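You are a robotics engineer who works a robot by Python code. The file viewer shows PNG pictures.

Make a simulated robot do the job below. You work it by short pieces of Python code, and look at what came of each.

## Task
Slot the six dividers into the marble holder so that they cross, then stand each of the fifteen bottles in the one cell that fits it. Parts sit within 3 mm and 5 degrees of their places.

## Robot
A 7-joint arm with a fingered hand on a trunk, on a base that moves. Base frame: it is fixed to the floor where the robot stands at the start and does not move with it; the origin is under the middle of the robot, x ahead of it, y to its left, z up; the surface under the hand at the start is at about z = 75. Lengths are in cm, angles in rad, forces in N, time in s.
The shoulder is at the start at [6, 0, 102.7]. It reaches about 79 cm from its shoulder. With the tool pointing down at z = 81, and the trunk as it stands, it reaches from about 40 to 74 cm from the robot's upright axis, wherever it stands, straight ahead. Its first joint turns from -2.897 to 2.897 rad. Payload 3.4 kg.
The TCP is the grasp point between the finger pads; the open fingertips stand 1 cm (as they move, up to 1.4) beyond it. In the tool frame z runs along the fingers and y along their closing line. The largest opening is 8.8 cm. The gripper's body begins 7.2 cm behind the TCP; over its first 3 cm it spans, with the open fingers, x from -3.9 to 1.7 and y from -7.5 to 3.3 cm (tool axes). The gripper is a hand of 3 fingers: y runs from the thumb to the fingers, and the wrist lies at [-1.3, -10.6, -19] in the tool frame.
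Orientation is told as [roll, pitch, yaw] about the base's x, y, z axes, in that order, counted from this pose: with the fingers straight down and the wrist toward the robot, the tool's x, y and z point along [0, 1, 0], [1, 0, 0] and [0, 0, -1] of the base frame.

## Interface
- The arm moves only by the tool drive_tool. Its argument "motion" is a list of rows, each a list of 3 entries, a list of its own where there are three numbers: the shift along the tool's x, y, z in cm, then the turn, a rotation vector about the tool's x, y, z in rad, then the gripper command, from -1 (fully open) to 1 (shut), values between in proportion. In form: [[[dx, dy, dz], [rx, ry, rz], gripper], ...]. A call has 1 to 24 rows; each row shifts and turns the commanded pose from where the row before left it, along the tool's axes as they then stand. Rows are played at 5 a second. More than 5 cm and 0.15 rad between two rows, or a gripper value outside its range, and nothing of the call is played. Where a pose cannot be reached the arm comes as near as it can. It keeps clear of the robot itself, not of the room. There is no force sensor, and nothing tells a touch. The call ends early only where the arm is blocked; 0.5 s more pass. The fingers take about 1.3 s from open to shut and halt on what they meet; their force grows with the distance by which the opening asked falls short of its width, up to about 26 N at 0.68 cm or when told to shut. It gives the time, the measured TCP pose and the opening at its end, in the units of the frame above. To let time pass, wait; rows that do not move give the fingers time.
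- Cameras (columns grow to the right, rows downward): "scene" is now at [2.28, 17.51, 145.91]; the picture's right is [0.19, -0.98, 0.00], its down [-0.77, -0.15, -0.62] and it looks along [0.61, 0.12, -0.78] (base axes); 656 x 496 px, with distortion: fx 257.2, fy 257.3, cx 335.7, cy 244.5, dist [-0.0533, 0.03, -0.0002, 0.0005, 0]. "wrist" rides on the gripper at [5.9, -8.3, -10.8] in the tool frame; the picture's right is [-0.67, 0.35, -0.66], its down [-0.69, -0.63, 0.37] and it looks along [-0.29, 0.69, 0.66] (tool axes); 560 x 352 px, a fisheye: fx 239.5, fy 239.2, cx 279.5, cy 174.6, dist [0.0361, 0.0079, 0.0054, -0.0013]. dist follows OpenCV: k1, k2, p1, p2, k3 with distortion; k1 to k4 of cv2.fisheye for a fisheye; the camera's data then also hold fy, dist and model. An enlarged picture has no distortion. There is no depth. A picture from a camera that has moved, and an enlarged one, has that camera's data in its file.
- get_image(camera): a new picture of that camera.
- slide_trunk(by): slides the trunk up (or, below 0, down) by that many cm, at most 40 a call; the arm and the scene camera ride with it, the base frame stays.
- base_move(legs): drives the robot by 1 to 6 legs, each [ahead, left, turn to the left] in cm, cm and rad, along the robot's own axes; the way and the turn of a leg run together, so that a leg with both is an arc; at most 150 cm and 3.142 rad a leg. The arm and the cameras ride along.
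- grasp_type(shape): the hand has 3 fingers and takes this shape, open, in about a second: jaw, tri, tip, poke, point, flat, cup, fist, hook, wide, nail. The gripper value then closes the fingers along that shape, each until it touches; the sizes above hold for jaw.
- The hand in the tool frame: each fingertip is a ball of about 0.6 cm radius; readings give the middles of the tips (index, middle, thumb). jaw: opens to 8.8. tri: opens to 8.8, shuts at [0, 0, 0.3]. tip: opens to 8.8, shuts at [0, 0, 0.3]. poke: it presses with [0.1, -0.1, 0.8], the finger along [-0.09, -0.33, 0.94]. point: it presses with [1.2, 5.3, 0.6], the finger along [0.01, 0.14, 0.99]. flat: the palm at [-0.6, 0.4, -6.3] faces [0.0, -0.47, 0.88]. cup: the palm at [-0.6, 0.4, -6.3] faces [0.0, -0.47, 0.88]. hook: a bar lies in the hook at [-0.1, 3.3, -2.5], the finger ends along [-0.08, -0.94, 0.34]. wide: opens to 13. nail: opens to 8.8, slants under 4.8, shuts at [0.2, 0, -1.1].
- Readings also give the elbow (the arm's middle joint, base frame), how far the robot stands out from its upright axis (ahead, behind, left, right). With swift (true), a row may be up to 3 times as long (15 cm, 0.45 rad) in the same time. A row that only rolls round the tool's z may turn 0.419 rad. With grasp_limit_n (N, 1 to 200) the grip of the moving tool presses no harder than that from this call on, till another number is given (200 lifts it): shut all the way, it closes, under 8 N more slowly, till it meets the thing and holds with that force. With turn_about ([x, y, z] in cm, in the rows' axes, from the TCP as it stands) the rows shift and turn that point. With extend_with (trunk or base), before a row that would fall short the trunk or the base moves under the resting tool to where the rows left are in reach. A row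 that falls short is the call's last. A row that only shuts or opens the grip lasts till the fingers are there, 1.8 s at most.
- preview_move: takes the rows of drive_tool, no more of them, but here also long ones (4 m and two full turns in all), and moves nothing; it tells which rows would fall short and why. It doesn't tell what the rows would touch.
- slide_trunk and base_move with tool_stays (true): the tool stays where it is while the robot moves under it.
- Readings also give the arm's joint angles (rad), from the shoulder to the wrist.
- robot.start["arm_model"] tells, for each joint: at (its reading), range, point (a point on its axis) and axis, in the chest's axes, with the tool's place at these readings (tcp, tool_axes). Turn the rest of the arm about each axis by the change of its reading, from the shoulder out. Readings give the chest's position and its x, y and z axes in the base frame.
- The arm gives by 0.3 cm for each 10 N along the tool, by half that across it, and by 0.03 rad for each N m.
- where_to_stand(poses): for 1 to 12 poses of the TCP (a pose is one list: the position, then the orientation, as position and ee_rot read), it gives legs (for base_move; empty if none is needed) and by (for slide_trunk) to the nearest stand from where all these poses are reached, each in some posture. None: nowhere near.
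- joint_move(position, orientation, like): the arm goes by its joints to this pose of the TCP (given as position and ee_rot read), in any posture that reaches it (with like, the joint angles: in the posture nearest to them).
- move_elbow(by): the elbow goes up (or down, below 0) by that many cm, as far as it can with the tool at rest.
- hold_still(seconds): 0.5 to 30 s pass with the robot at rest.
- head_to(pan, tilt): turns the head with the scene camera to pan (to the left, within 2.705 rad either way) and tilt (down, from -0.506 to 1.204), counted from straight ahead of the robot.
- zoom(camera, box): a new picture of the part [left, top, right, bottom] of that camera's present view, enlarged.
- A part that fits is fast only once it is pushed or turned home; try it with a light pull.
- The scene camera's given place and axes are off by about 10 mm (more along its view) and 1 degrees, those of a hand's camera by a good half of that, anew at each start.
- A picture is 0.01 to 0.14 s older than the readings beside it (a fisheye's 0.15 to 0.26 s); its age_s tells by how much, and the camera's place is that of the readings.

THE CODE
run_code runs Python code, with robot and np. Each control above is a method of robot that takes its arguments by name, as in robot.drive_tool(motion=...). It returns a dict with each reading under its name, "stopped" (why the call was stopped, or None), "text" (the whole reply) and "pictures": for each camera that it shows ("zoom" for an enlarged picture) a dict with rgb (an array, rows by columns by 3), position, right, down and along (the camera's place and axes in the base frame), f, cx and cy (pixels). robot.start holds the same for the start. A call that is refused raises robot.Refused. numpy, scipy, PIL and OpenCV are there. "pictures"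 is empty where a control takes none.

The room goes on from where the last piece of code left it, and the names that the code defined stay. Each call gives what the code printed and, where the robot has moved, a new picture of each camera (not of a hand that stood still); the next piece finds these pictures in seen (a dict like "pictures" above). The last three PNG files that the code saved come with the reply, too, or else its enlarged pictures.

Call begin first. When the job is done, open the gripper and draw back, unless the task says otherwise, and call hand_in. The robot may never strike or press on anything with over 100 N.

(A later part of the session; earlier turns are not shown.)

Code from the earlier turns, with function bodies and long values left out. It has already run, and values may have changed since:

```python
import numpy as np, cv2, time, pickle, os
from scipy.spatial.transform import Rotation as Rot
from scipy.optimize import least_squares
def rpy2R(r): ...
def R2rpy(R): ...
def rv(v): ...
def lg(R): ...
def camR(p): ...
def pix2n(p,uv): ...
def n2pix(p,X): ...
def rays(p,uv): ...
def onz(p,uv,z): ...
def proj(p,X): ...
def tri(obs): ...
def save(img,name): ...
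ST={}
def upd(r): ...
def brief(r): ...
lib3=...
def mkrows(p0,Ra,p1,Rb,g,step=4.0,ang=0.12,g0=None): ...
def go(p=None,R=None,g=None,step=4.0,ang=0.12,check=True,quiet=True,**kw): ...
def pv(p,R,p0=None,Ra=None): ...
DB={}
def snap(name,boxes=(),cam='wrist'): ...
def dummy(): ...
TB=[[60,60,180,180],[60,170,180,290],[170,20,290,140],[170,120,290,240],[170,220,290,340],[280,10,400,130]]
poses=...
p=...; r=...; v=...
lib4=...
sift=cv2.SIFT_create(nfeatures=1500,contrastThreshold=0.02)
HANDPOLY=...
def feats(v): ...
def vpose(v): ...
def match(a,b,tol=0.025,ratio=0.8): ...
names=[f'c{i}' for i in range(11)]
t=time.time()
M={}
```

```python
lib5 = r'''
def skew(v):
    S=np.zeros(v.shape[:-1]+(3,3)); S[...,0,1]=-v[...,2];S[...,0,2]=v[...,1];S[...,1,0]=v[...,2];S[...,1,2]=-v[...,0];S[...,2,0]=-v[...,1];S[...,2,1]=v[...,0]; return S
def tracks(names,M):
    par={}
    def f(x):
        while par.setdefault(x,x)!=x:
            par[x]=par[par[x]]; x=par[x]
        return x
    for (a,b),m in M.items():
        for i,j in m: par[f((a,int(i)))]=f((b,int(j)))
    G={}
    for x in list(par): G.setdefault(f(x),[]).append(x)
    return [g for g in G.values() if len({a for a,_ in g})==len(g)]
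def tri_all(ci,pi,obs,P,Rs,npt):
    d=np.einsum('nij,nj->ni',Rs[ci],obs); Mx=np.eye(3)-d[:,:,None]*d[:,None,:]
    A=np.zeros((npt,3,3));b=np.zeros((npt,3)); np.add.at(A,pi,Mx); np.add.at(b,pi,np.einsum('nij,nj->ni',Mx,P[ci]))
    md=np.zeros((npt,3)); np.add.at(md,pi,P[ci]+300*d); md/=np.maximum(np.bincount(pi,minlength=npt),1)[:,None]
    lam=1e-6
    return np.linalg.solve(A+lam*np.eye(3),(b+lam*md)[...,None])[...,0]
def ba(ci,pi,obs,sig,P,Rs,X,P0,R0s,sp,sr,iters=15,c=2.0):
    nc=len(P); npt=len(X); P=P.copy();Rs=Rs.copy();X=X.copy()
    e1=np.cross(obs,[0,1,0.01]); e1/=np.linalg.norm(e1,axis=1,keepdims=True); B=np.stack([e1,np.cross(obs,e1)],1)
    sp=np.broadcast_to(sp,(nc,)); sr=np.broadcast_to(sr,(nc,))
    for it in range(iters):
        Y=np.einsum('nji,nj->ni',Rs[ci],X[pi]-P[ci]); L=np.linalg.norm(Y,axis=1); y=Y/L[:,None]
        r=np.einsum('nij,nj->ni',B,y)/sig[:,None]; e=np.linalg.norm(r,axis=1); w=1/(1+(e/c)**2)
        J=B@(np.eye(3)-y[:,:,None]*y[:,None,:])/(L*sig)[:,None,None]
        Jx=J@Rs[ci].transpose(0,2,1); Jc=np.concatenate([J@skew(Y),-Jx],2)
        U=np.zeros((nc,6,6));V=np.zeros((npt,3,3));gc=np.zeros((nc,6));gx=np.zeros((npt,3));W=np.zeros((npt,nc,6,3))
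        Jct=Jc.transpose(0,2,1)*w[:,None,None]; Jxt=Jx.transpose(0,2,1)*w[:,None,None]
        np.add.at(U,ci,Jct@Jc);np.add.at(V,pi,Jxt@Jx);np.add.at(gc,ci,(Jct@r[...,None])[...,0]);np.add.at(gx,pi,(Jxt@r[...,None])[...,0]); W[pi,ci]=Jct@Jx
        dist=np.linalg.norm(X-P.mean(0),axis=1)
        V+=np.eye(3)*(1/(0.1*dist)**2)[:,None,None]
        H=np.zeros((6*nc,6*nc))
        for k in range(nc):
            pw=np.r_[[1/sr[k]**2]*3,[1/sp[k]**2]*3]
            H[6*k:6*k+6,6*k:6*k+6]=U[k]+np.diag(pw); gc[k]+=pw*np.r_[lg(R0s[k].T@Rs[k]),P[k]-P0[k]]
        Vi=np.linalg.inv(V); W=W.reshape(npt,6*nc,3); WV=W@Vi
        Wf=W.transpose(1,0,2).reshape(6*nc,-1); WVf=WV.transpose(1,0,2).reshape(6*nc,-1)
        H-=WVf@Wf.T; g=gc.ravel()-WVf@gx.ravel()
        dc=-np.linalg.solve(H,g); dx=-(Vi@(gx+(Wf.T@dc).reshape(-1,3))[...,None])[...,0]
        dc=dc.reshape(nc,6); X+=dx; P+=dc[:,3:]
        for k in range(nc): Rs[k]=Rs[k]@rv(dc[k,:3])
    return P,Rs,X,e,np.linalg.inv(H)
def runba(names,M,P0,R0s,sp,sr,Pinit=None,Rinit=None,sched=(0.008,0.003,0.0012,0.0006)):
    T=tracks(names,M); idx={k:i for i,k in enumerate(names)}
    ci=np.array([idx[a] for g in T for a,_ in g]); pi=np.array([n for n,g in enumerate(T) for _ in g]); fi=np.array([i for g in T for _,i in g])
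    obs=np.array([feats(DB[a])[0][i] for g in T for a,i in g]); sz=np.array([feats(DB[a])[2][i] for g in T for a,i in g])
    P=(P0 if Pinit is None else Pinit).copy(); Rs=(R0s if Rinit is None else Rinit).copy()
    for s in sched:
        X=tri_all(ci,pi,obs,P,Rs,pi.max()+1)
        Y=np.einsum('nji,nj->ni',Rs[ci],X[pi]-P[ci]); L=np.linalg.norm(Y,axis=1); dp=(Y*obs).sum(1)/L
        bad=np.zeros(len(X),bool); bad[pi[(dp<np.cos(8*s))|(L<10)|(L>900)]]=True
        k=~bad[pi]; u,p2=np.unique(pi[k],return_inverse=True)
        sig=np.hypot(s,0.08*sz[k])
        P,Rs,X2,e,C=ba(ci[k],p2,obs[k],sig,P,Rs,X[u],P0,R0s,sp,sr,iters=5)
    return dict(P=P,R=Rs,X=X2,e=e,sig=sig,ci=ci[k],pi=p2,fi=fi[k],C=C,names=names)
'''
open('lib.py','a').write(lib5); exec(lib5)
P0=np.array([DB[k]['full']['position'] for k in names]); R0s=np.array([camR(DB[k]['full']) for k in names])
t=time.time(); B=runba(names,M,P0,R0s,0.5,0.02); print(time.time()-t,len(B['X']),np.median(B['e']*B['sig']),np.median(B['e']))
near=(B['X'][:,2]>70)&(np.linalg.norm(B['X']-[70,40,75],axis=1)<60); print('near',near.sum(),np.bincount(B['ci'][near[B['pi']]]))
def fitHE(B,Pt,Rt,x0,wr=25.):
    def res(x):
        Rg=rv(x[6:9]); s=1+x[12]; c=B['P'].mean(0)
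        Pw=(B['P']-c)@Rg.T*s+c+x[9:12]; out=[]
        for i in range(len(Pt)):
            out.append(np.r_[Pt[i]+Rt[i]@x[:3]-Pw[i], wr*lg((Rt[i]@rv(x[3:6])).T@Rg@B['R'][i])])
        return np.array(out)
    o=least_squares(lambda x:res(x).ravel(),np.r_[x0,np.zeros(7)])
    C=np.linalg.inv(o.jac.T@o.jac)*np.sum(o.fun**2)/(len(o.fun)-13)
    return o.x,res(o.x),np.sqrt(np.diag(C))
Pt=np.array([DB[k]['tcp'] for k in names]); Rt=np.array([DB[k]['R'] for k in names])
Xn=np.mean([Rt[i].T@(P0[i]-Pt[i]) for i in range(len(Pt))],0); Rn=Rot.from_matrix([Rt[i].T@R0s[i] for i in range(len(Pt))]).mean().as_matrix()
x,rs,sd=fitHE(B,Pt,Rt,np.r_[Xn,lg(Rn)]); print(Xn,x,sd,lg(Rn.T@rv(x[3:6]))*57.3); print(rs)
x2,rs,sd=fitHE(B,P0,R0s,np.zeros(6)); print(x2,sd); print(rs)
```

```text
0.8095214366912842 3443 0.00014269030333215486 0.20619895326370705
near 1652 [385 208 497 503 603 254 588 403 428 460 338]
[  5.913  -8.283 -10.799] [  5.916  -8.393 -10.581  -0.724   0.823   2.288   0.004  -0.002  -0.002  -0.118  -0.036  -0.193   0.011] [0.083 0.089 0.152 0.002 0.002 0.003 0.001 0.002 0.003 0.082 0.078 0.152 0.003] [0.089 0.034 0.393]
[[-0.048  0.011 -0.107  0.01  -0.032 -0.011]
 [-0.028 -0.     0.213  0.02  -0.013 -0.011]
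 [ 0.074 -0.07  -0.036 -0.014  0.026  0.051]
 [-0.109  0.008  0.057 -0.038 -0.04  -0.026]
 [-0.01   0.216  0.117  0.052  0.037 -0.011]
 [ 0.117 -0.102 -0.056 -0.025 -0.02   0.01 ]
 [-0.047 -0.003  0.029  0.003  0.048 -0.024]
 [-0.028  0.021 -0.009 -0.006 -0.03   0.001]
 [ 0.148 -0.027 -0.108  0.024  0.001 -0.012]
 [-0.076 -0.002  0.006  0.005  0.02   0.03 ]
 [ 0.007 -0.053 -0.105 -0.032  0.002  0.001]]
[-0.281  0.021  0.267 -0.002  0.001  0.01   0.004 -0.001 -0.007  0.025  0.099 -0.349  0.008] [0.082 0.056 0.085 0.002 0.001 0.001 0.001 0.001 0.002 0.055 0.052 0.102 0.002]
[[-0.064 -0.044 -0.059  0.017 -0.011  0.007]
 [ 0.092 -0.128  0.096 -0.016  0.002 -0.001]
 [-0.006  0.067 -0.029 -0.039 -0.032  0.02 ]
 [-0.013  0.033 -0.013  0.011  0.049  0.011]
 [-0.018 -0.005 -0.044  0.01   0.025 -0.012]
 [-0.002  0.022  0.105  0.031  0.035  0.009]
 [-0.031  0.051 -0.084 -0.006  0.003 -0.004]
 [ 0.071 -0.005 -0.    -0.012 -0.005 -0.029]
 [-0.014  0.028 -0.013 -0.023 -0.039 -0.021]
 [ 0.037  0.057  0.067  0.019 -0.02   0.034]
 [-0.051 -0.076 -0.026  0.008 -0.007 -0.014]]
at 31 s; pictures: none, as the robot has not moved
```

```python
CAL=dict(dt=x2[:3].copy(),dr=x2[3:6].copy())
lib6 = r'''
def prior(v):
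    R=camR(v['full']); p=np.array(v['full']['position'],float)
    if v['cam']=='wrist': return p+R@CAL['dt'],R@rv(CAL['dr'])
    return p,R
def vpose(v): return v['pose'] if 'pose' in v else prior(v)
def sample(v,X,best=True):
    # colours of world points X (...,3) from the sharpest tile of view v
    p,R=vpose(v); sh=X.shape[:-1]; Y=(X.reshape(-1,3)-p)@R
    return sampleC(v,Y).reshape(sh+(3,))
def _remap(img,uv):
    n=len(uv); W=1000; m=-(-n//W)*W; a=np.full((m,2),-5,np.float32); a[:n]=uv
    a=a.reshape(-1,W,2)
    return cv2.remap(img,a[...,0],a[...,1],cv2.INTER_CUBIC,borderMode=cv2.BORDER_CONSTANT).reshape(-1,3)[:n]
def sampleC(v,Y):
    f=v['full']; uv=n2pix(f,Y)
    if v['cam']!='wrist': uv[Y[:,2]<0.2*np.linalg.norm(Y,axis=1)]=-5
    out=_remap(f['rgb'],uv)
    for z in sorted(v['zooms'],key=lambda z:z['f']):
        with np.errstate(all='ignore'): uv=n2pix(z,Y)
        h,w=z['rgb'].shape[:2]
        ok=(Y[:,2]>0)&(uv[:,0]>1.5)&(uv[:,0]<w-2.5)&(uv[:,1]>1.5)&(uv[:,1]<h-2.5)
        if ok.any(): out[ok]=_remap(z['rgb'],uv[ok])
    return out
def rect(v,c,half,res=0.05,yaw=0.0,z=None):
    # top view: up = direction yaw, left = +90deg ; returns image
    hx,hy=np.broadcast_to(half,(2,))
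    a=np.arange(-hx,hx+1e-9,res)[::-1]; b=np.arange(-hy,hy+1e-9,res)[::-1]
    eu=np.array([np.cos(yaw),np.sin(yaw),0]); ev=np.array([-np.sin(yaw),np.cos(yaw),0])
    X=np.array(c,float)+a[:,None,None]*eu+b[None,:,None]*ev
    return sample(v,X)
def lookcam(v,c,half,n=400,up=(0,0,1)):
    p,R=vpose(v); d=np.array(c,float)-p; L=np.linalg.norm(d); d/=L
    rt=np.cross(d,up); rt/=np.linalg.norm(rt); dn=np.cross(d,rt)
    nx,ny=np.broadcast_to(n,(2,))
    q=dict(position=p,right=rt,down=dn,along=d,f=nx/2*L/half,cx=(nx-1)/2,cy=(ny-1)/2)
    u,w=np.meshgrid(np.arange(nx),np.arange(ny))
    Dn=(u[...,None]-q['cx'])/q['f']*rt+(w[...,None]-q['cy'])/q['f']*dn+d
    q['rgb']=sample(v,p+Dn); return q
def tile(ims,nc):
    h=max(i.shape[0] for i in ims); w=max(i.shape[1] for i in ims); nr=-(-len(ims)//nc)
    o=np.zeros((nr*h,nc*w,3),np.uint8)
    for k,i in enumerate(ims): o[k//nc*h:k//nc*h+i.shape[0],k%nc*w:k%nc*w+i.shape[1]]=i
    return o
def txt(im,s,xy=(4,14),col=(255,255,255)):
    im=np.ascontiguousarray(im); cv2.putText(im,s,(int(xy[0]),int(xy[1])),cv2.FONT_HERSHEY_SIMPLEX,0.45,(0,0,0),3,cv2.LINE_AA); cv2.putText(im,s,(int(xy[0]),int(xy[1])),cv2.FONT_HERSHEY_SIMPLEX,0.45,col,1,cv2.LINE_AA); return im
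def dummy(): save(np.zeros((8,8,3),np.uint8),'dummy.png')
'''
open('lib.py','a').write(lib6); exec(lib6)
def solve(names,M,sp=0.05,sr=0.0012):
    pr=[prior(DB[k]) for k in names]
    B=runba(names,M,np.array([a for a,b in pr]),np.array([b for a,b in pr]),sp,sr,sched=(0.003,0.001,0.0005,0.0003))
    for i,k in enumerate(names): DB[k]['pose']=(B['P'][i],B['R'][i])
    return B
B=solve(names,M)
cnt=np.bincount(B['pi']); X=B['X']; good=(cnt>=3)&(np.bincount(B['pi'],B['e'])/cnt<1)
near=good&(X[:,2]>70)&(np.linalg.norm(X-[70,40,75],axis=1)<60)
h,e=np.histogram(X[near,2],bins=np.arange(72,88,0.2)); print([(round(a,1),int(b)) for a,b in zip(e,h) if b>2])
im=[txt(rect(DB[k],[72,42,75.4],[32,28],0.1,0.125),k) for k in ('c7','c2')]
save(tile(im,2),'m.png')
```

```text
[(np.float64(75.4), 4), (np.float64(75.6), 8), (np.float64(75.8), 3), (np.float64(76.0), 4), (np.float64(78.0), 8), (np.float64(78.2), 17), (np.float64(78.4), 17), (np.float64(78.6), 21), (np.float64(78.8), 11), (np.float64(79.0), 18), (np.float64(79.2), 17), (np.float64(79.4), 36), (np.float64(79.6), 31), (np.float64(79.8), 40), (np.float64(80.0), 26), (np.float64(80.2), 28), (np.float64(80.4), 28), (np.float64(80.6), 23), (np.float64(80.8), 15), (np.float64(81.0), 22), (np.float64(81.2), 6), (np.float64(81.4), 4), (np.float64(81.8), 6)]
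at 31 s; pictures: m.png
```

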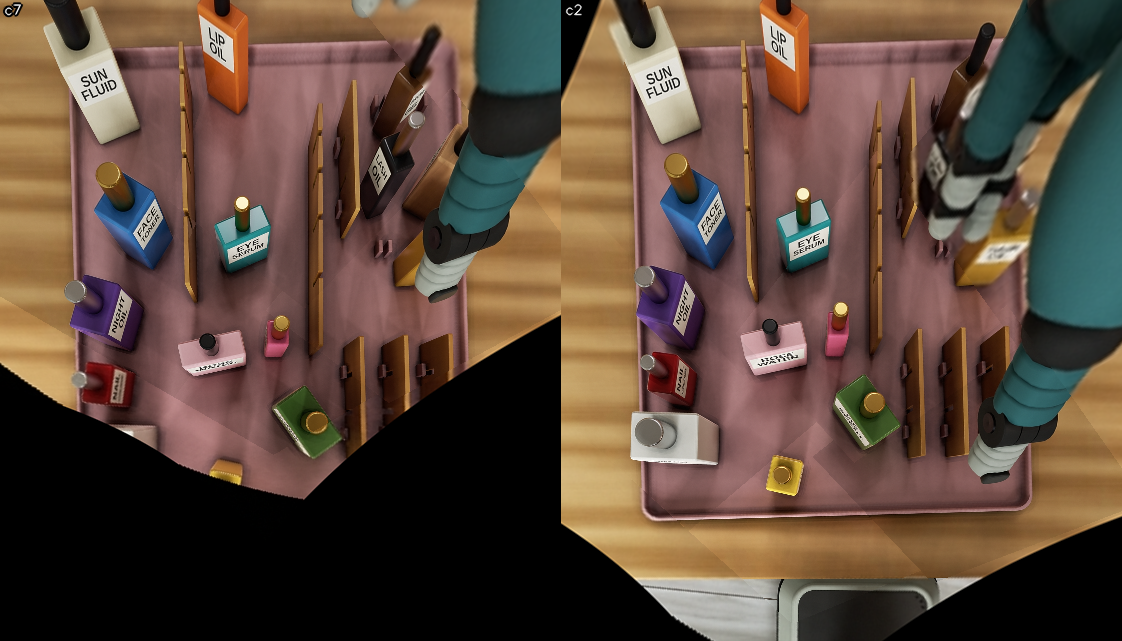

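```python
H0=0.125; EU=np.array([np.cos(H0),np.sin(H0),0]); EV=np.array([-np.sin(H0),np.cos(H0),0])
def mp(col,row,z=75.4): return np.array([72,42,z])+(32-row*0.1)*EU+(28-col*0.1)*EV
ims=[]
for k in ('c3','c4','c6','c8','c9','c1'):
    ims.append(txt(lookcam(DB[k],mp(290,220,77),17,(560,380))['rgb'],k))
save(tile(ims,2),'m.png')
```

```text
at 31 s; pictures: m.png
```

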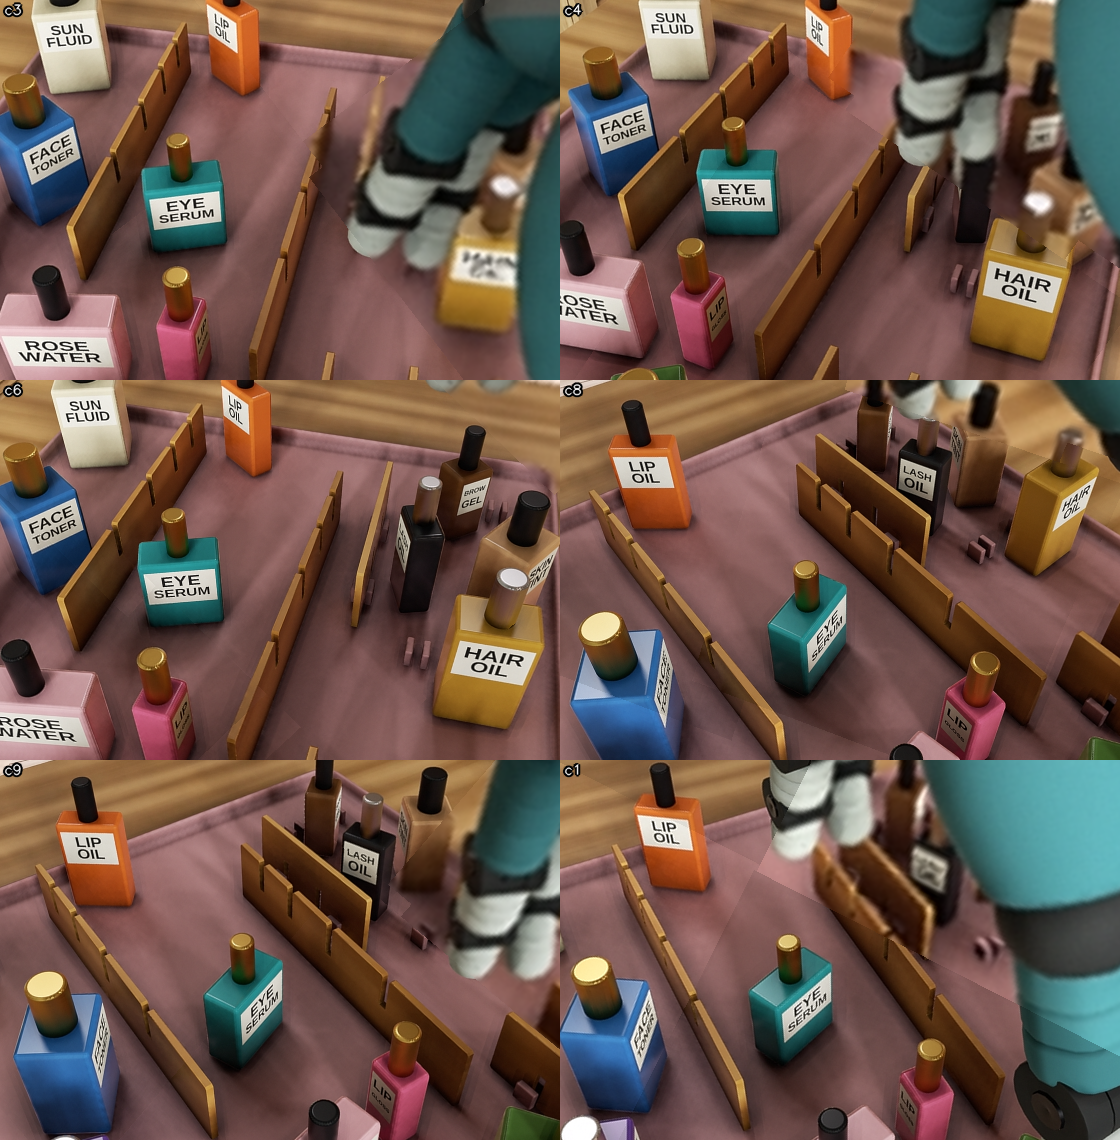

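```python
lib7 = r'''
H0=0.125; EU=np.array([np.cos(H0),np.sin(H0),0]); EV=np.array([-np.sin(H0),np.cos(H0),0]); ORG=np.array([72.,42,0])
def W(u,v,z): return ORG+u*EU+v*EV+np.array([0,0,z])
def UV(p):
    p=np.array(p,float); d=p-ORG; return np.stack([d@EU,d@EV,p[...,2]],-1)
def baseuv():
    b=ST['r']['robot x, y, heading']; q=UV([b[0],b[1],0]); return np.array([q[0],q[1],b[2]-H0])
def settle(t=0.5): return upd(robot.hold_still(seconds=t))
'''
open('lib.py','a').write(lib7); exec(lib7)
settle(); print(baseuv())
SB=[[240,90,340,190],[320,90,420,190],[240,160,340,260],[320,160,420,260],[255,240,335,320],[420,110,520,190],[130,130,260,260],[280,0,420,100]]
v=snap('s0',SB,cam='scene')
r=upd(robot.base_move(legs=[[0,-28,0]])); print(r['text']); print(baseuv())
```

```text
[-62.201 -10.316  -0.001]
time_s: 33.3
position: [55.53, 13.13, 95.93]
ee_rot: [0.001, -0.003, 0.099]
grip_width: 8.75
shape: jaw
fingertips: [[0.49, 4.92, 0.21], [-0.92, 5.03, 0.32], [-0.05, -5.06, 0.03]]
joint angles: [-1.173, -0.202, -0.754, 2.292, -0.831, 0.531, 1.047]
elbow: [22.31, -6.0, 128.84]
trunk travel left (down, up): [-50.0, 9.0]
robot x, y, heading: [15.08, -3.31, 0.128]
stands out: [48.7, 27.3, 27.2, 27.0]
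chest position: [14.75, -3.09, 102.55]
chest axes: [[0.9918, 0.1278, 0.0005], [-0.1278, 0.9918, -0.0004], [-0.0006, 0.0004, 1.0]]
head pan, tilt: [0.002, 1.098]
[-62.125 -37.86    0.003]
at 33 s; pictures: scene, wrist, 131_zoom.png, 132_zoom.png, 133_zoom.png
```

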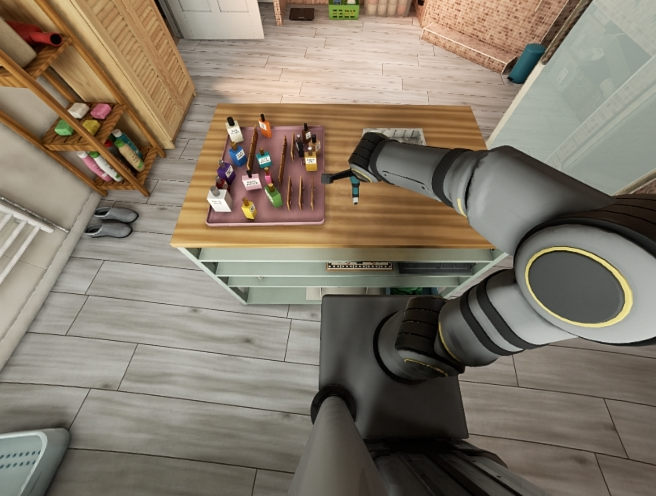

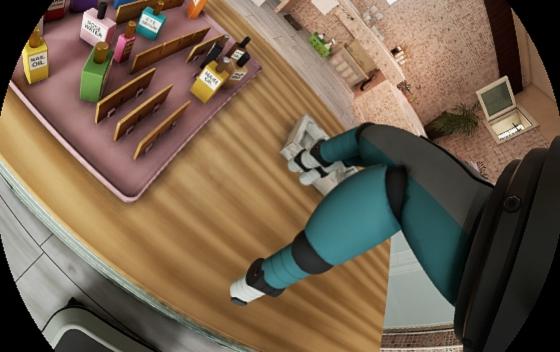

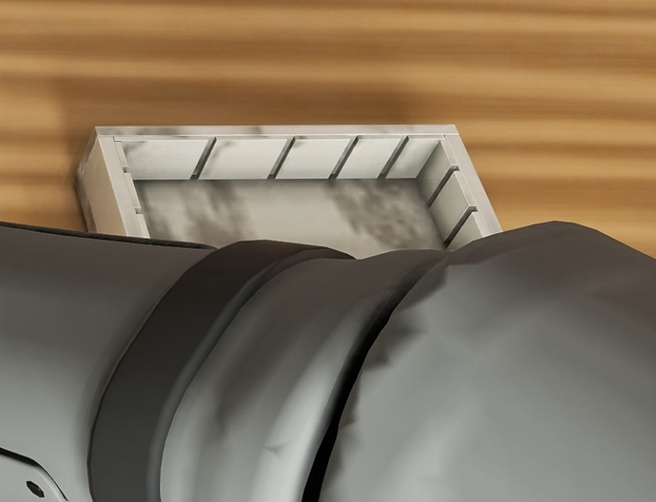

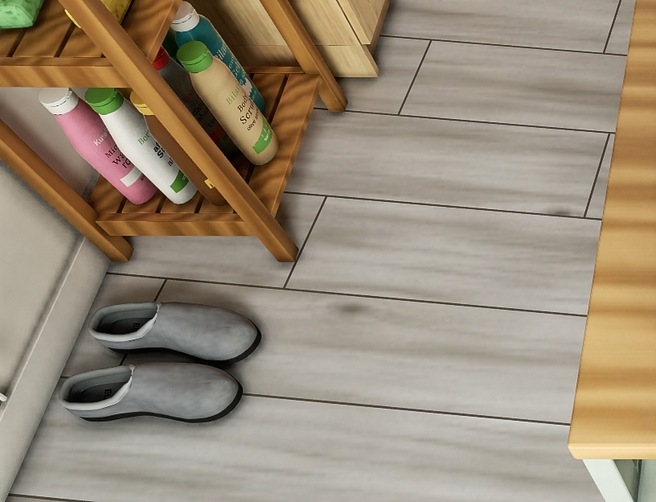

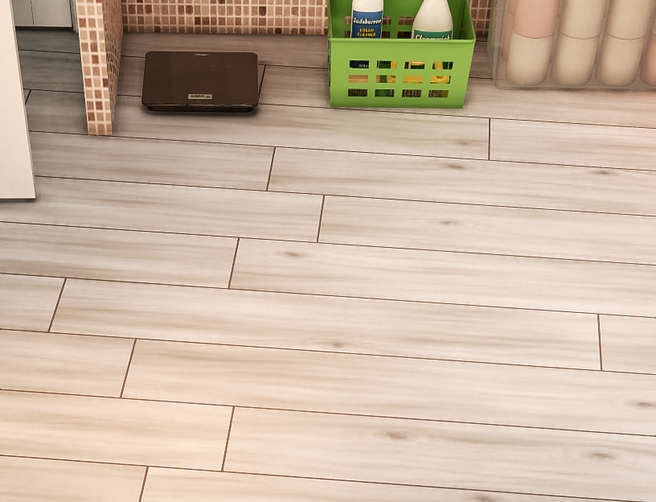

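```python
print(UV(ST['p']))
r=robot.move_elbow(by=5); upd(r); print(r['elbow'],r['joint angles'])
for i,(p,o) in enumerate([(W(-27,-32,97),[0,0.45,H0+0.3]),(W(-24,-42,97),[0,0.35,H0+0.9])]):
    t=pv(p,o)['text']; print(t)
    if t.startswith('every row'):
        go(p,o); settle(); v=snap(f'g{i}',[[20,150,170,300],[120,200,270,350],[100,80,250,230]]); print(UV(vpose(v)[0]))
save(tile([DB['g0']['full']['rgb'],DB['g1']['full']['rgb']],2),'m.png')
```

```text
[-19.941 -26.591  95.93 ]
[22.76, -5.83, 128.67] [-1.173, -0.202, -0.754, 2.292, -0.831, 0.531, 1.049]
every row is in reach
fingertips at the last pose, as now bent (base frame): [[52.9, 8.9, 94.7], [53.5, 7.6, 94.5], [45.0, 4.8, 99.1]]
[-31.69  -27.483 109.906]
every row is in reach
fingertips at the last pose, as now bent (base frame): [[55.4, 1.6, 95.1], [56.7, 0.9, 95.0], [51.1, -6.6, 98.6]]
[-31.179 -41.334 109.598]
at 38 s; pictures: scene, wrist, m.png
```

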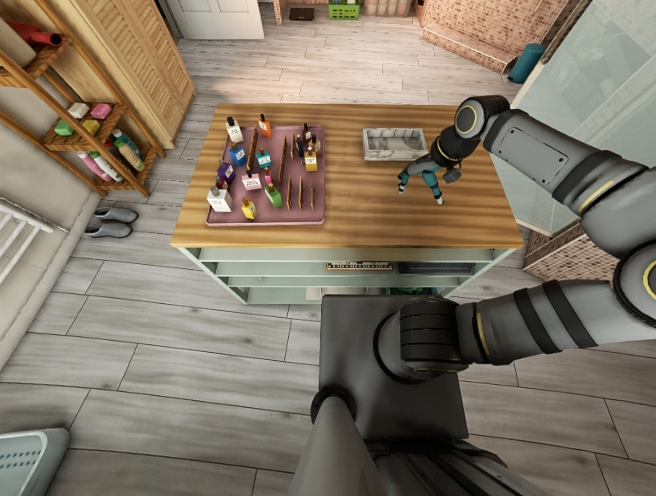

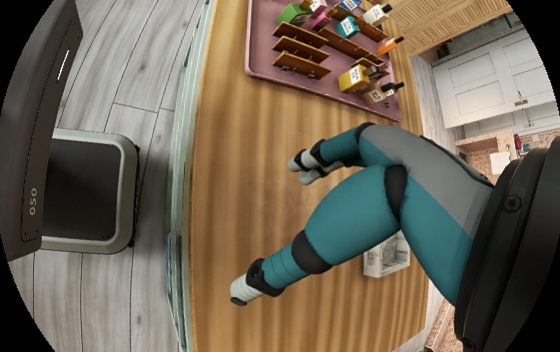

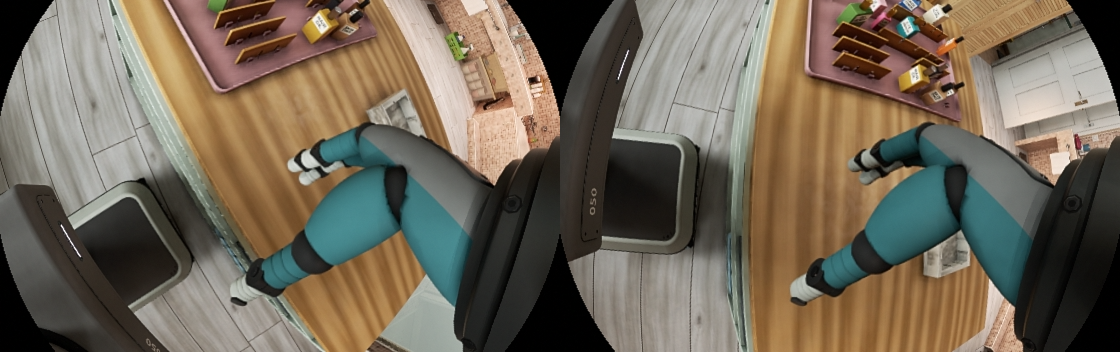

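```python
def grid(im,c,half,res,step=1.0,lab=5,col=(0,255,255)):
    im=np.ascontiguousarray(im).copy(); hx,hy=np.broadcast_to(half,(2,)); cu,cv_=UV(c)[:2]
    for u in np.arange(np.ceil((cu-hx)/step),np.floor((cu+hx)/step)+1)*step:
        y=int(round((cu+hx-u)/res)); big=abs(u/lab-round(u/lab))<1e-6
        cv2.line(im,(0,y),(10 if big else 5,y),col,1)
        if big: im=txt(im,f'{u:g}',(12,y+4),col)
    for v in np.arange(np.ceil((cv_-hy)/step),np.floor((cv_+hy)/step)+1)*step:
        x=int(round((cv_+hy-v)/res)); big=abs(v/lab-round(v/lab))<1e-6
        cv2.line(im,(x,0),(x,10 if big else 5),col,1)
        if big: im=txt(im,f'{v:g}',(x-10,24),col)
    return im
ims=[]
for k,z in (('g1',0),('g1',25),('g1',75),('g0',0),('g0',25),('g0',75)):
    c=W(-31,-38,z); ims.append(txt(grid(rect(DB[k],c,[13,24],0.125,H0),c,[13,24],0.125),f'{k} z{z}',(280,200)))
save(tile(ims,3),'m.png')
print(ST['r']['joint angles'],ST['r']['elbow'])
```

```text
[-1.487, -0.754, -1.347, 2.042, -0.595, 1.117, -0.553] [24.82, -19.58, 122.08]
at 38 s; pictures: m.png
```

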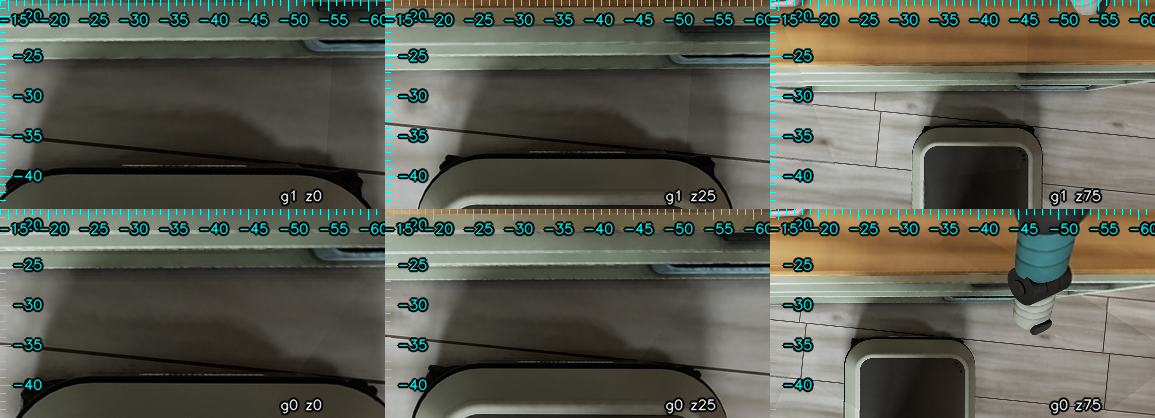

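```python
HOME=[0.0,0.2,0.0,1.8,0.0,0.55,0.0]
r=upd(robot.joint_move(position=[float(x) for x in W(-8,-40,97)],orientation=[0,0,H0],like=HOME)); print(r['joint angles'],r['elbow'],r['stopped'])
lib8 = r'''
def base_to(u,v,h=0.0,tol=0.15):
    b=baseuv(); d=np.array([u-b[0],v-b[1]]); c,s=np.cos(b[2]),np.sin(b[2])
    leg=[float(c*d[0]+s*d[1]),float(-s*d[0]+c*d[1]),float(h-b[2]) if abs(h-b[2])>0.003 else 0.0]
    r=upd(robot.base_move(legs=[leg]))
    if r.get('stopped'): print('BASE STOPPED',r['text']); raise RuntimeError('base')
    ST.pop('cp',None)
    return r
'''
open('lib.py','a').write(lib8); exec(lib8)
r=base_to(-54.6,-40); print(r['text']); print(baseuv())
```

```text
[0.133, 0.215, 0.04, 1.84, 0.11, 0.447, -0.175] [29.73, -2.38, 127.41] None
time_s: 42.7
position: [76.72, 0.05, 96.95]
ee_rot: [0.003, 0.003, 0.122]
grip_width: 8.75
shape: jaw
fingertips: [[0.49, 4.92, 0.21], [-0.92, 5.03, 0.32], [-0.05, -5.06, 0.03]]
joint angles: [0.133, 0.215, 0.042, 1.841, 0.113, 0.447, -0.178]
elbow: [37.56, -3.49, 127.44]
trunk travel left (down, up): [-50.0, 9.0]
robot x, y, heading: [22.46, -4.36, 0.121]
stands out: [60.7, 25.9, 25.8, 26.9]
chest position: [22.57, -4.41, 102.66]
chest axes: [[0.9923, 0.1237, 0.0], [-0.1237, 0.9923, -0.0004], [-0.0001, 0.0004, 1.0]]
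head pan, tilt: [0.002, 1.098]
[-54.933 -39.822  -0.004]
at 43 s; pictures: scene, wrist
```

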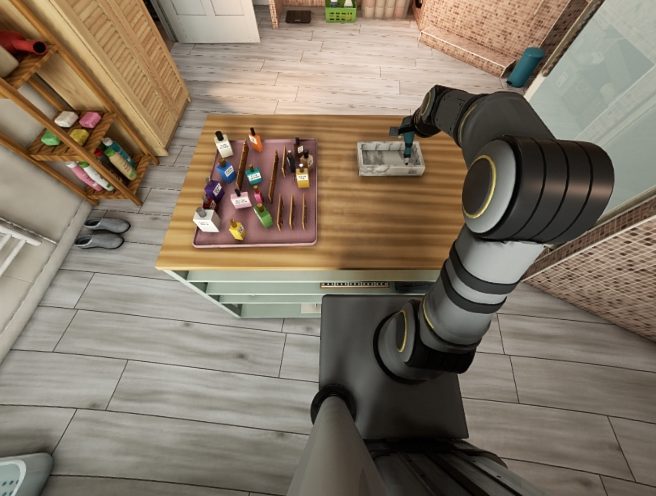

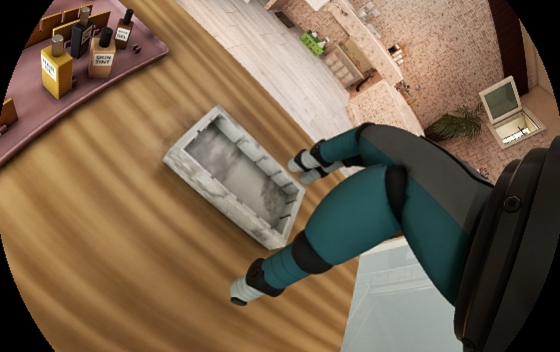

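```python
lib9 = r'''
def boxpts(c,half,yaw=H0):
    s=np.array([[a,b,d] for a in(-1,0,1) for b in(-1,0,1) for d in(-1,1)],float)*half
    return np.array(c)+s@rv([0,0,yaw]).T
def addtiles(v,pts,size=90,maxn=9):
    p,R=vpose(v); uv=n2pix(v['full'],(np.array(pts).reshape(-1,3)-p)@R)
    h,w=v['full']['rgb'].shape[:2]
    lo=np.maximum(uv.min(0)-3,[0,0]); hi=np.minimum(uv.max(0)+3,[w-1,h-1])
    if (hi-lo).min()<=2: return
    while True:
        n=np.maximum(np.ceil((hi-lo)/size),1).astype(int)
        if n.prod()<=maxn: break
        size*=1.1
    hull=cv2.convexHull(uv.astype(np.float32)); st=(hi-lo)/n
    for i in range(n[0]):
        for j in range(n[1]):
            a=lo+st*[i,j]; b=a+st
            q=np.array([a,[b[0],a[1]],b,[a[0],b[1]]],np.float32)
            if len(hull)>2 and cv2.intersectConvexConvex(hull,q)[0]<20 and n.prod()>1: continue
            try: v['zooms'].append(robot.zoom(camera=v['cam'],box=[float(x) for x in np.r_[np.maximum(a-2,0),np.minimum(b+2,[w,h])]])['pictures']['zoom'])
            except robot.Refused as e: print('zoom refused',e)
    v.pop('F',None)
def store(name): pickle.dump(DB[name],open(f'db/{name}.pkl','wb'))
def shot(name,ptsl,size=90,maxn=9,boxes=(),cam='wrist'):
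    v=snap(name,boxes,cam)
    for pts in ptsl: addtiles(v,pts,size,maxn)
    store(name); return v
def ok(p,o):
    t=pv(p,o)['text']
    if not t.startswith('every row'): print('NOT OK',UV(p),t); return False
    return True
'''
open('lib.py','a').write(lib9); exec(lib9)
HB=boxpts(W(14,-41.5,77),[7.5,12.5,2.5])
poses={'h0':(W(0,-40,97),[0,0,H0]),'h1':(W(8,-47,92),[0,0,H0]),'h2':(W(14,-47,88),[0,0,H0-0.1]),'h3':(W(10,-42,90),[0,0,H0-0.5]),'h4':(W(12,-38,91),[-0.3,0,H0-0.2]),
 'h5':(W(10,-52,90),[0,0,H0+0.5]),'h6':(W(6,-54,90),[0,0,H0+1.0]),'h7':(W(8,-48,90),[0,0.3,H0+0.3]),'h8':(W(6,-46,87),[0.2,-0.3,H0+0.2])}
for k,(p,o) in poses.items():
    if not ok(p,o): continue
    r=go(p,o); p1=ST['p'].copy(); settle(); v=shot(k,[HB],110,6,boxes=[[20,20,150,150],[260,10,400,130]]); q=v['full']
    print(k,ST['p']-p,ST['p']-p1,'X',ST['R'].T@(q['position']-ST['p']),r['joint angles'])
hn=[k for k in poses if k in DB]
save(tile([txt(DB[k]['full']['rgb'][::2,::2],k) for k in hn],3),'m.png')
```

```text
h0 [-0.007 -0.082  0.14 ] [-0.03  0.05 -0.02] X [  5.902  -8.359 -10.764] [0.063, 0.225, 0.026, 1.824, 0.04, 0.449, -0.066]
h1 [-0.037  0.086 -0.05 ] [ 0.01 -0.02 -0.02] X [  5.718  -8.336 -10.797] [0.237, 0.609, 0.082, 1.436, 0.145, 0.463, -0.3]
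h2 [ 0.21  -0.222  0.08 ] [ 0.    0.   -0.03] X [  6.145  -8.362 -10.758] [0.124, 0.92, -0.035, 1.04, 0.108, 0.538, -0.11]
h3 [-0.108  0.116 -0.11 ] [-0.12 -0.02  0.12] X [  6.158  -8.359 -10.791] [-0.368, 0.778, -0.497, 1.323, -0.021, 0.548, 0.613]
h4 [0.126 0.047 0.11 ] [0.17 0.02 0.09] X [  5.986  -8.437 -10.914] [-0.421, 0.892, -0.476, 1.093, -0.166, 0.691, 0.405]
h5 [-0.305 -0.062 -0.13 ] [ 0.   -0.02  0.  ] X [  5.771  -8.324 -10.845] [0.55, 0.946, 0.387, 0.991, 0.241, 0.824, -1.005]
h6 [ 0.094 -0.099  0.05 ] [-0.04 -0.04 -0.02] X [  5.734  -8.342 -10.694] [0.623, 1.115, 0.501, 0.703, 0.201, 1.269, -1.464]
h7 [-0.002  0.038 -0.15 ] [0. 0. 0.] X [  5.878  -8.356 -10.886] [0.271, 0.937, 0.161, 0.885, 0.037, 1.019, -0.515]
h8 [0.092 0.113 0.16 ] [ 0.   -0.01 -0.01] X [  5.791  -8.308 -10.864] [1.021, 0.918, 0.916, 1.691, 0.485, 0.154, -1.208]
at 61 s; pictures: scene, wrist, m.png
```

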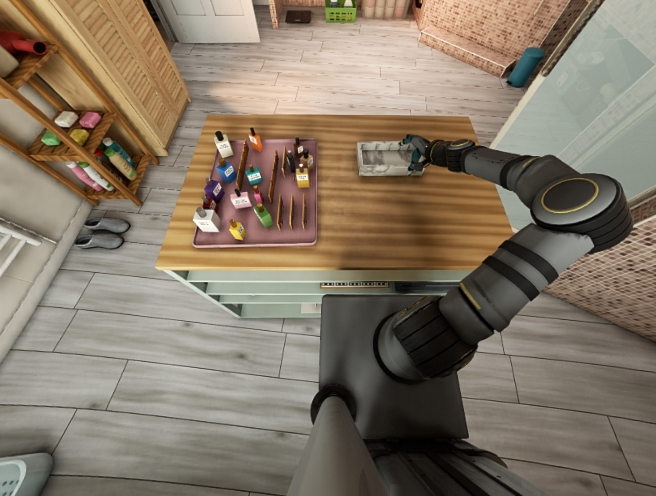

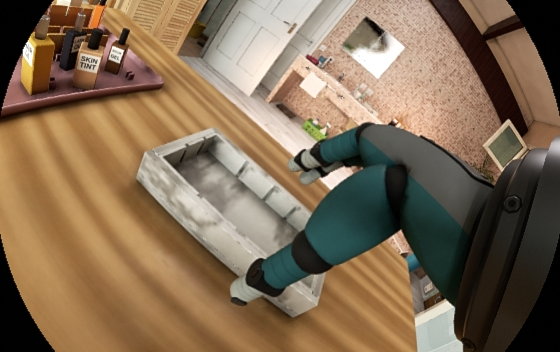

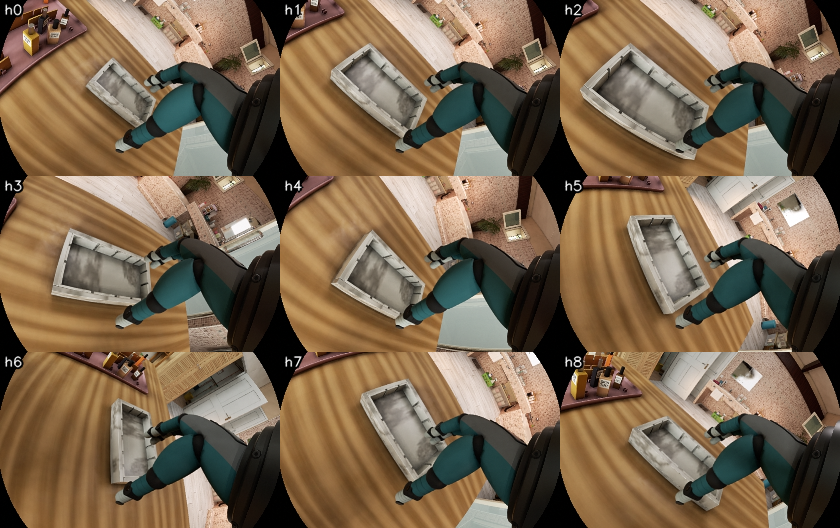

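```python
go(W(4,-44,96),[0,0,H0])
r=upd(robot.joint_move(position=[float(x) for x in W(0,-40,97)],orientation=[0,0,H0],like=HOME)); print(r['joint angles'])
t=time.time()
alln=names+hn
for i,a in enumerate(alln):
    for b in alln[i+1:]:
        if (a,b) not in M and (a in hn or a in('c0','c1','c7','c8','c10','c6')): M[a,b]=match(DB[a],DB[b],tol=0.012)
print(time.time()-t,{k:len(m) for k,m in M.items() if k[0] in hn})
pr=[prior(DB[k]) for k in alln]
B=runba(alln,M,np.array([a for a,b in pr]),np.array([b for a,b in pr]),0.3,0.01,sched=(0.003,0.001,0.0005,0.0003))
X=B['X']; near=(X[:,2]>70)&(np.linalg.norm(X-W(14,-41,77),axis=1)<25); print('near',near.sum(),np.bincount(B['ci'][near[B['pi']]]))
P0=np.array([DB[k]['full']['position'] for k in alln]); R0s=np.array([camR(DB[k]['full']) for k in alln])
Pt=np.array([DB[k]['tcp'] for k in alln]); Rt=np.array([DB[k]['R'] for k in alln])
x,rs,sd=fitHE(B,Pt,Rt,np.r_[Xn,lg(Rn)]); print(x,sd); print(rs[11:])
x2,rs,sd=fitHE(B,P0,R0s,np.zeros(6)); print(x2,sd); print(rs)
print(np.sqrt(np.diag(B['C'])).reshape(-1,6)[11:])
```

```text
[-0.003, 0.225, -0.044, 1.829, 0.063, 0.443, -0.079]
49.21723198890686 {('h0', 'h1'): 1089, ('h0', 'h2'): 715, ('h0', 'h3'): 336, ('h0', 'h4'): 384, ('h0', 'h5'): 297, ('h0', 'h6'): 118, ('h0', 'h7'): 228, ('h0', 'h8'): 434, ('h1', 'h2'): 816, ('h1', 'h3'): 290, ('h1', 'h4'): 371, ('h1', 'h5'): 356, ('h1', 'h6'): 149, ('h1', 'h7'): 368, ('h1', 'h8'): 410, ('h2', 'h3'): 420, ('h2', 'h4'): 558, ('h2', 'h5'): 289, ('h2', 'h6'): 115, ('h2', 'h7'): 221, ('h2', 'h8'): 329, ('h3', 'h4'): 478, ('h3', 'h5'): 134, ('h3', 'h6'): 61, ('h3', 'h7'): 128, ('h3', 'h8'): 143, ('h4', 'h5'): 89, ('h4', 'h6'): 39, ('h4', 'h7'): 93, ('h4', 'h8'): 84, ('h5', 'h6'): 289, ('h5', 'h7'): 317, ('h5', 'h8'): 533, ('h6', 'h7'): 114, ('h6',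 'h8'): 183, ('h7', 'h8'): 178}
near 423 [  0   0   0   0   0   0   0   0   0   0   0 176 170 142 133 114 179  90 153  85]
[  5.904  -8.464 -10.542  -0.722   0.823   2.288   0.      0.      0.003  -0.195  -0.153   0.112   0.   ] [0.033 0.033 0.081 0.001 0.001 0.001 0.001 0.001 0.001 0.034 0.033 0.08  0.001]
[[-0.026 -0.003  0.075 -0.015  0.028 -0.014]
 [ 0.053  0.11  -0.048  0.057  0.025  0.03 ]
 [ 0.049 -0.118 -0.062 -0.031 -0.013 -0.025]
 [-0.091 -0.012  0.056  0.013 -0.036  0.002]
 [ 0.058  0.057  0.004 -0.014 -0.042 -0.006]
 [-0.071 -0.009 -0.036 -0.024 -0.02  -0.01 ]
 [-0.04  -0.02   0.003  0.043  0.     0.006]
 [ 0.008  0.006 -0.098  0.035 -0.036  0.039]
 [ 0.025  0.016  0.082  0.037  0.046  0.008]]
[-0.252  0.096  0.218  0.002 -0.     0.008  0.001 -0.     0.002 -0.048 -0.067  0.026  0.   ] [0.056 0.039 0.051 0.001 0.001 0.001 0.001 0.001 0.001 0.031 0.03  0.074 0.   ]
[[-0.065 -0.013 -0.063  0.019 -0.009  0.01 ]
 [ 0.131 -0.159  0.083 -0.01   0.003 -0.   ]
 [-0.007  0.048 -0.034 -0.045 -0.013  0.002]
 [-0.024  0.072 -0.031 -0.006  0.045 -0.003]
 [-0.028  0.038 -0.043  0.005  0.045 -0.016]
 [-0.016  0.107  0.099  0.03   0.054 -0.001]
 [-0.071  0.05  -0.087 -0.004  0.005  0.01 ]
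 [ 0.045 -0.067 -0.003 -0.005  0.012 -0.027]
 [-0.013 -0.018  0.    -0.004 -0.028 -0.004]
 [ 0.059  0.036  0.07   0.016 -0.025  0.031]
 [-0.015 -0.052 -0.019  0.011 -0.006 -0.013]
 [-0.056 -0.039  0.041 -0.025 -0.008  0.012]
 [ 0.074 -0.101 -0.052  0.004 -0.032 -0.001]
 [ 0.016  0.089 -0.109 -0.013 -0.014 -0.011]
 [-0.018  0.143  0.037 -0.022  0.006  0.005]
 [-0.044  0.102  0.073 -0.014 -0.04   0.012]
 [-0.024 -0.086  0.007  0.027 -0.004  0.023]
 [ 0.014 -0.05  -0.101  0.019  0.012  0.019]
 [-0.028 -0.018 -0.048  0.012 -0.042 -0.005]
 [ 0.07  -0.083  0.179  0.003  0.038 -0.042]]
[[0.001 0.001 0.001 0.063 0.066 0.066]
 [0.001 0.001 0.001 0.065 0.068 0.068]
 [0.001 0.001 0.001 0.065 0.068 0.067]
 [0.001 0.001 0.001 0.061 0.064 0.062]
 [0.001 0.001 0.001 0.059 0.063 0.059]
 [0.001 0.001 0.001 0.071 0.077 0.076]
 [0.001 0.001 0.001 0.077 0.086 0.084]
 [0.001 0.001 0.001 0.067 0.071 0.07 ]
 [0.001 0.001 0.001 0.067 0.07  0.07 ]]
at 63 s; pictures: scene, wrist
```

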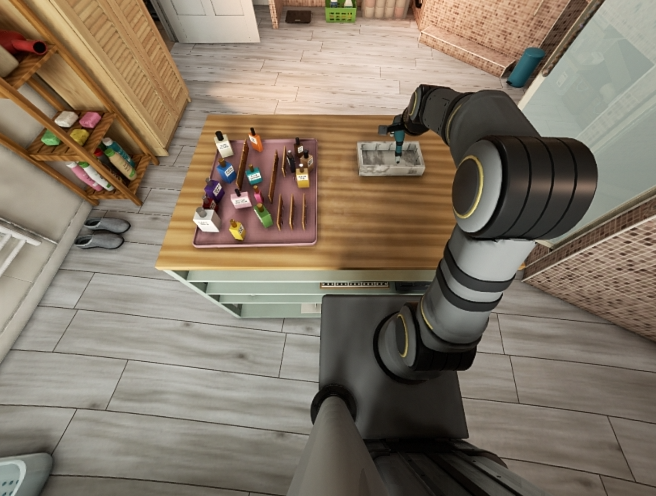

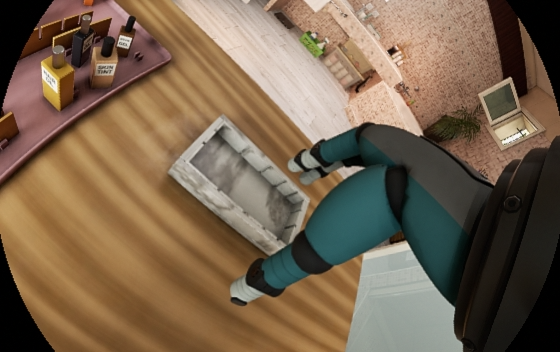

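```python
def fitJoint(B,wr=40.):
    nm=B['names']; w=[i for i,k in enumerate(nm) if DB[k]['cam']=='wrist']
    def res(x):
        Rg=rv(x[12:15]); s=1+x[18]; c=B['P'].mean(0); Pw=(B['P']-c)@Rg.T*s+c+x[15:18]; out=[]
        for i in w:
            v=DB[nm[i]]; R=camR(v['full']); wt=0.6 if nm[i][0]=='c' else 1
            out.append(np.r_[wt*(v['tcp']+v['R']@x[:3]-Pw[i]), wr*lg((v['R']@rv(x[3:6])).T@Rg@B['R'][i]),v['full']['position']+R@x[6:9]-Pw[i], wr*lg((R@rv(x[9:12])).T@Rg@B['R'][i])])
        return np.array(out)
    o=least_squares(lambda x:res(x).ravel(),np.r_[Xn,lg(Rn),np.zeros(13)])
    C=np.linalg.inv(o.jac.T@o.jac)*np.sum(o.fun**2)/(len(o.fun)-19)
    return o.x,res(o.x),np.sqrt(np.diag(C))
x,rs,sd=fitJoint(B); print(np.round(x,4).tolist(),sd,rs.std(0))
CAL=dict(X=x[:3].copy(),RX=rv(x[3:6]),dt=x[6:9].copy(),dr=x[9:12].copy())
libA = r'''
def prior(v):
    R=camR(v['full']); p=np.array(v['full']['position'],float)
    if v['cam']!='wrist': return p,R
    pa,Ra=p+R@CAL['dt'],R@rv(CAL['dr']); pb,Rb=v['tcp']+v['R']@CAL['X'],v['R']@CAL['RX']
    return (pa+pb)/2,Ra@rv(lg(Ra.T@Rb)/2)
def toolpose(v):
    p,R=vpose(v); Rt=R@CAL['RX'].T; return p-Rt@CAL['X'],Rt
def grid(im,c,half,res,step=1.0,lab=5,col=(0,255,255)):
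    im=np.ascontiguousarray(im).copy(); hx,hy=np.broadcast_to(half,(2,)); cu,cv_=UV(c)[:2]
    for u in np.arange(np.ceil((cu-hx)/step),np.floor((cu+hx)/step)+1)*step:
        y=int(round((cu+hx-u)/res)); big=abs(u/lab-round(u/lab))<1e-6
        cv2.line(im,(0,y),(10 if big else 5,y),col,1)
        if big: im=txt(im,f'{u:g}',(12,y+4),col)
    for v in np.arange(np.ceil((cv_-hy)/step),np.floor((cv_+hy)/step)+1)*step:
        x=int(round((cv_+hy-v)/res)); big=abs(v/lab-round(v/lab))<1e-6
        cv2.line(im,(x,0),(x,10 if big else 5),col,1)
        if big: im=txt(im,f'{v:g}',(x-10,24),col)
    return im
'''
open('lib.py','a').write(libA); exec(libA)
B=solve(alln,M,0.045,0.001)
X=B['X']; cnt=np.bincount(B['pi']); good=(cnt>=3)&(np.bincount(B['pi'],B['e'])/cnt<1)
near=good&(X[:,2]>70)&(np.linalg.norm(X-W(14,-41,77),axis=1)<25)
h,e=np.histogram(X[near,2],bins=np.arange(72,82,0.1)); print([(round(float(a),1),int(b)) for a,b in zip(e,h) if b>1])
save(tile([txt(lookcam(DB[k],W(14,-41.5,77),14,(1100,620))['rgb'],k) for k in ('h3','h7')],1),'m.png')
```

```text
[5.9229, -8.3847, -10.4885, -0.7229, 0.8233, 2.2879, -0.2455, 0.1424, 0.1616, 0.0018, -0.0006, 0.0073, 0.0003, -0.0001, 0.0028, -0.1112, -0.1065, 0.0525, 0.0003] [0.027 0.027 0.059 0.001 0.001 0.001 0.045 0.033 0.042 0.001 0.    0.    0.    0.    0.    0.025 0.025 0.058 0.   ] [0.052 0.054 0.064 0.048 0.049 0.032 0.052 0.085 0.071 0.03  0.04  0.027]
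[(76.0, 4), (76.1, 28), (76.2, 5), (76.3, 6), (76.4, 2), (77.7, 2), (78.7, 2), (78.8, 2), (78.9, 2), (79.0, 16), (79.1, 20), (79.2, 2)]
at 63 s; pictures: m.png
```

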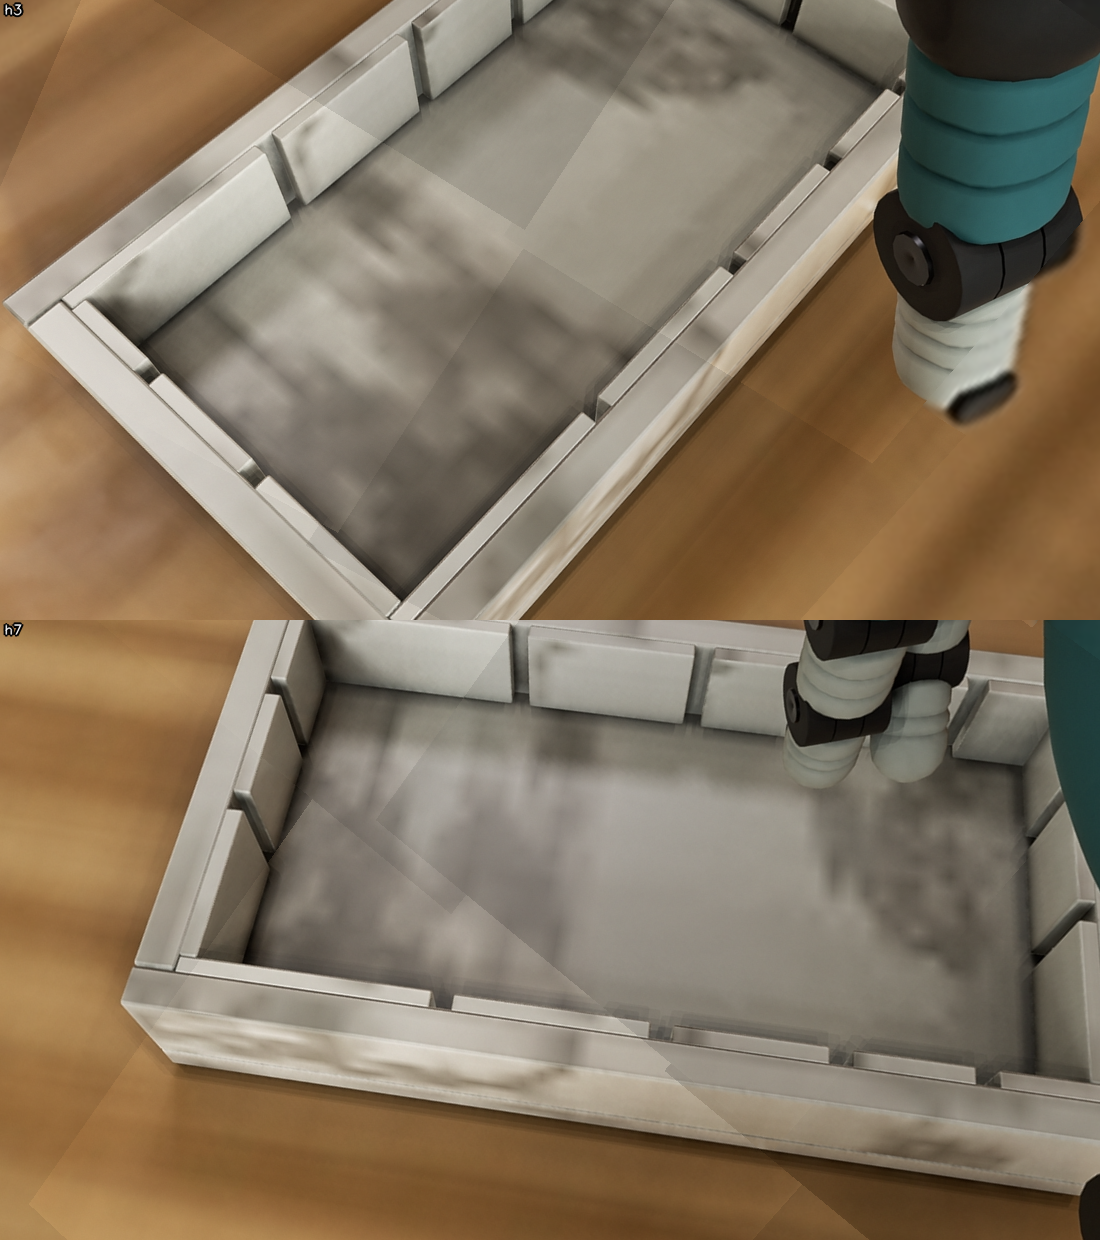

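```python
c=W(14,-41.5,79.1); hf=[8,13]; res=0.02
st=np.array([rect(DB[k],c,hf,res,H0) for k in ('h1','h2','h3','h4','h5','h7','h6')])
med=np.median(st,0).astype(np.uint8)
save(grid(med,c,hf,res,0.5,1),'m.png')
```

```text
at 63 s; pictures: m.png
```

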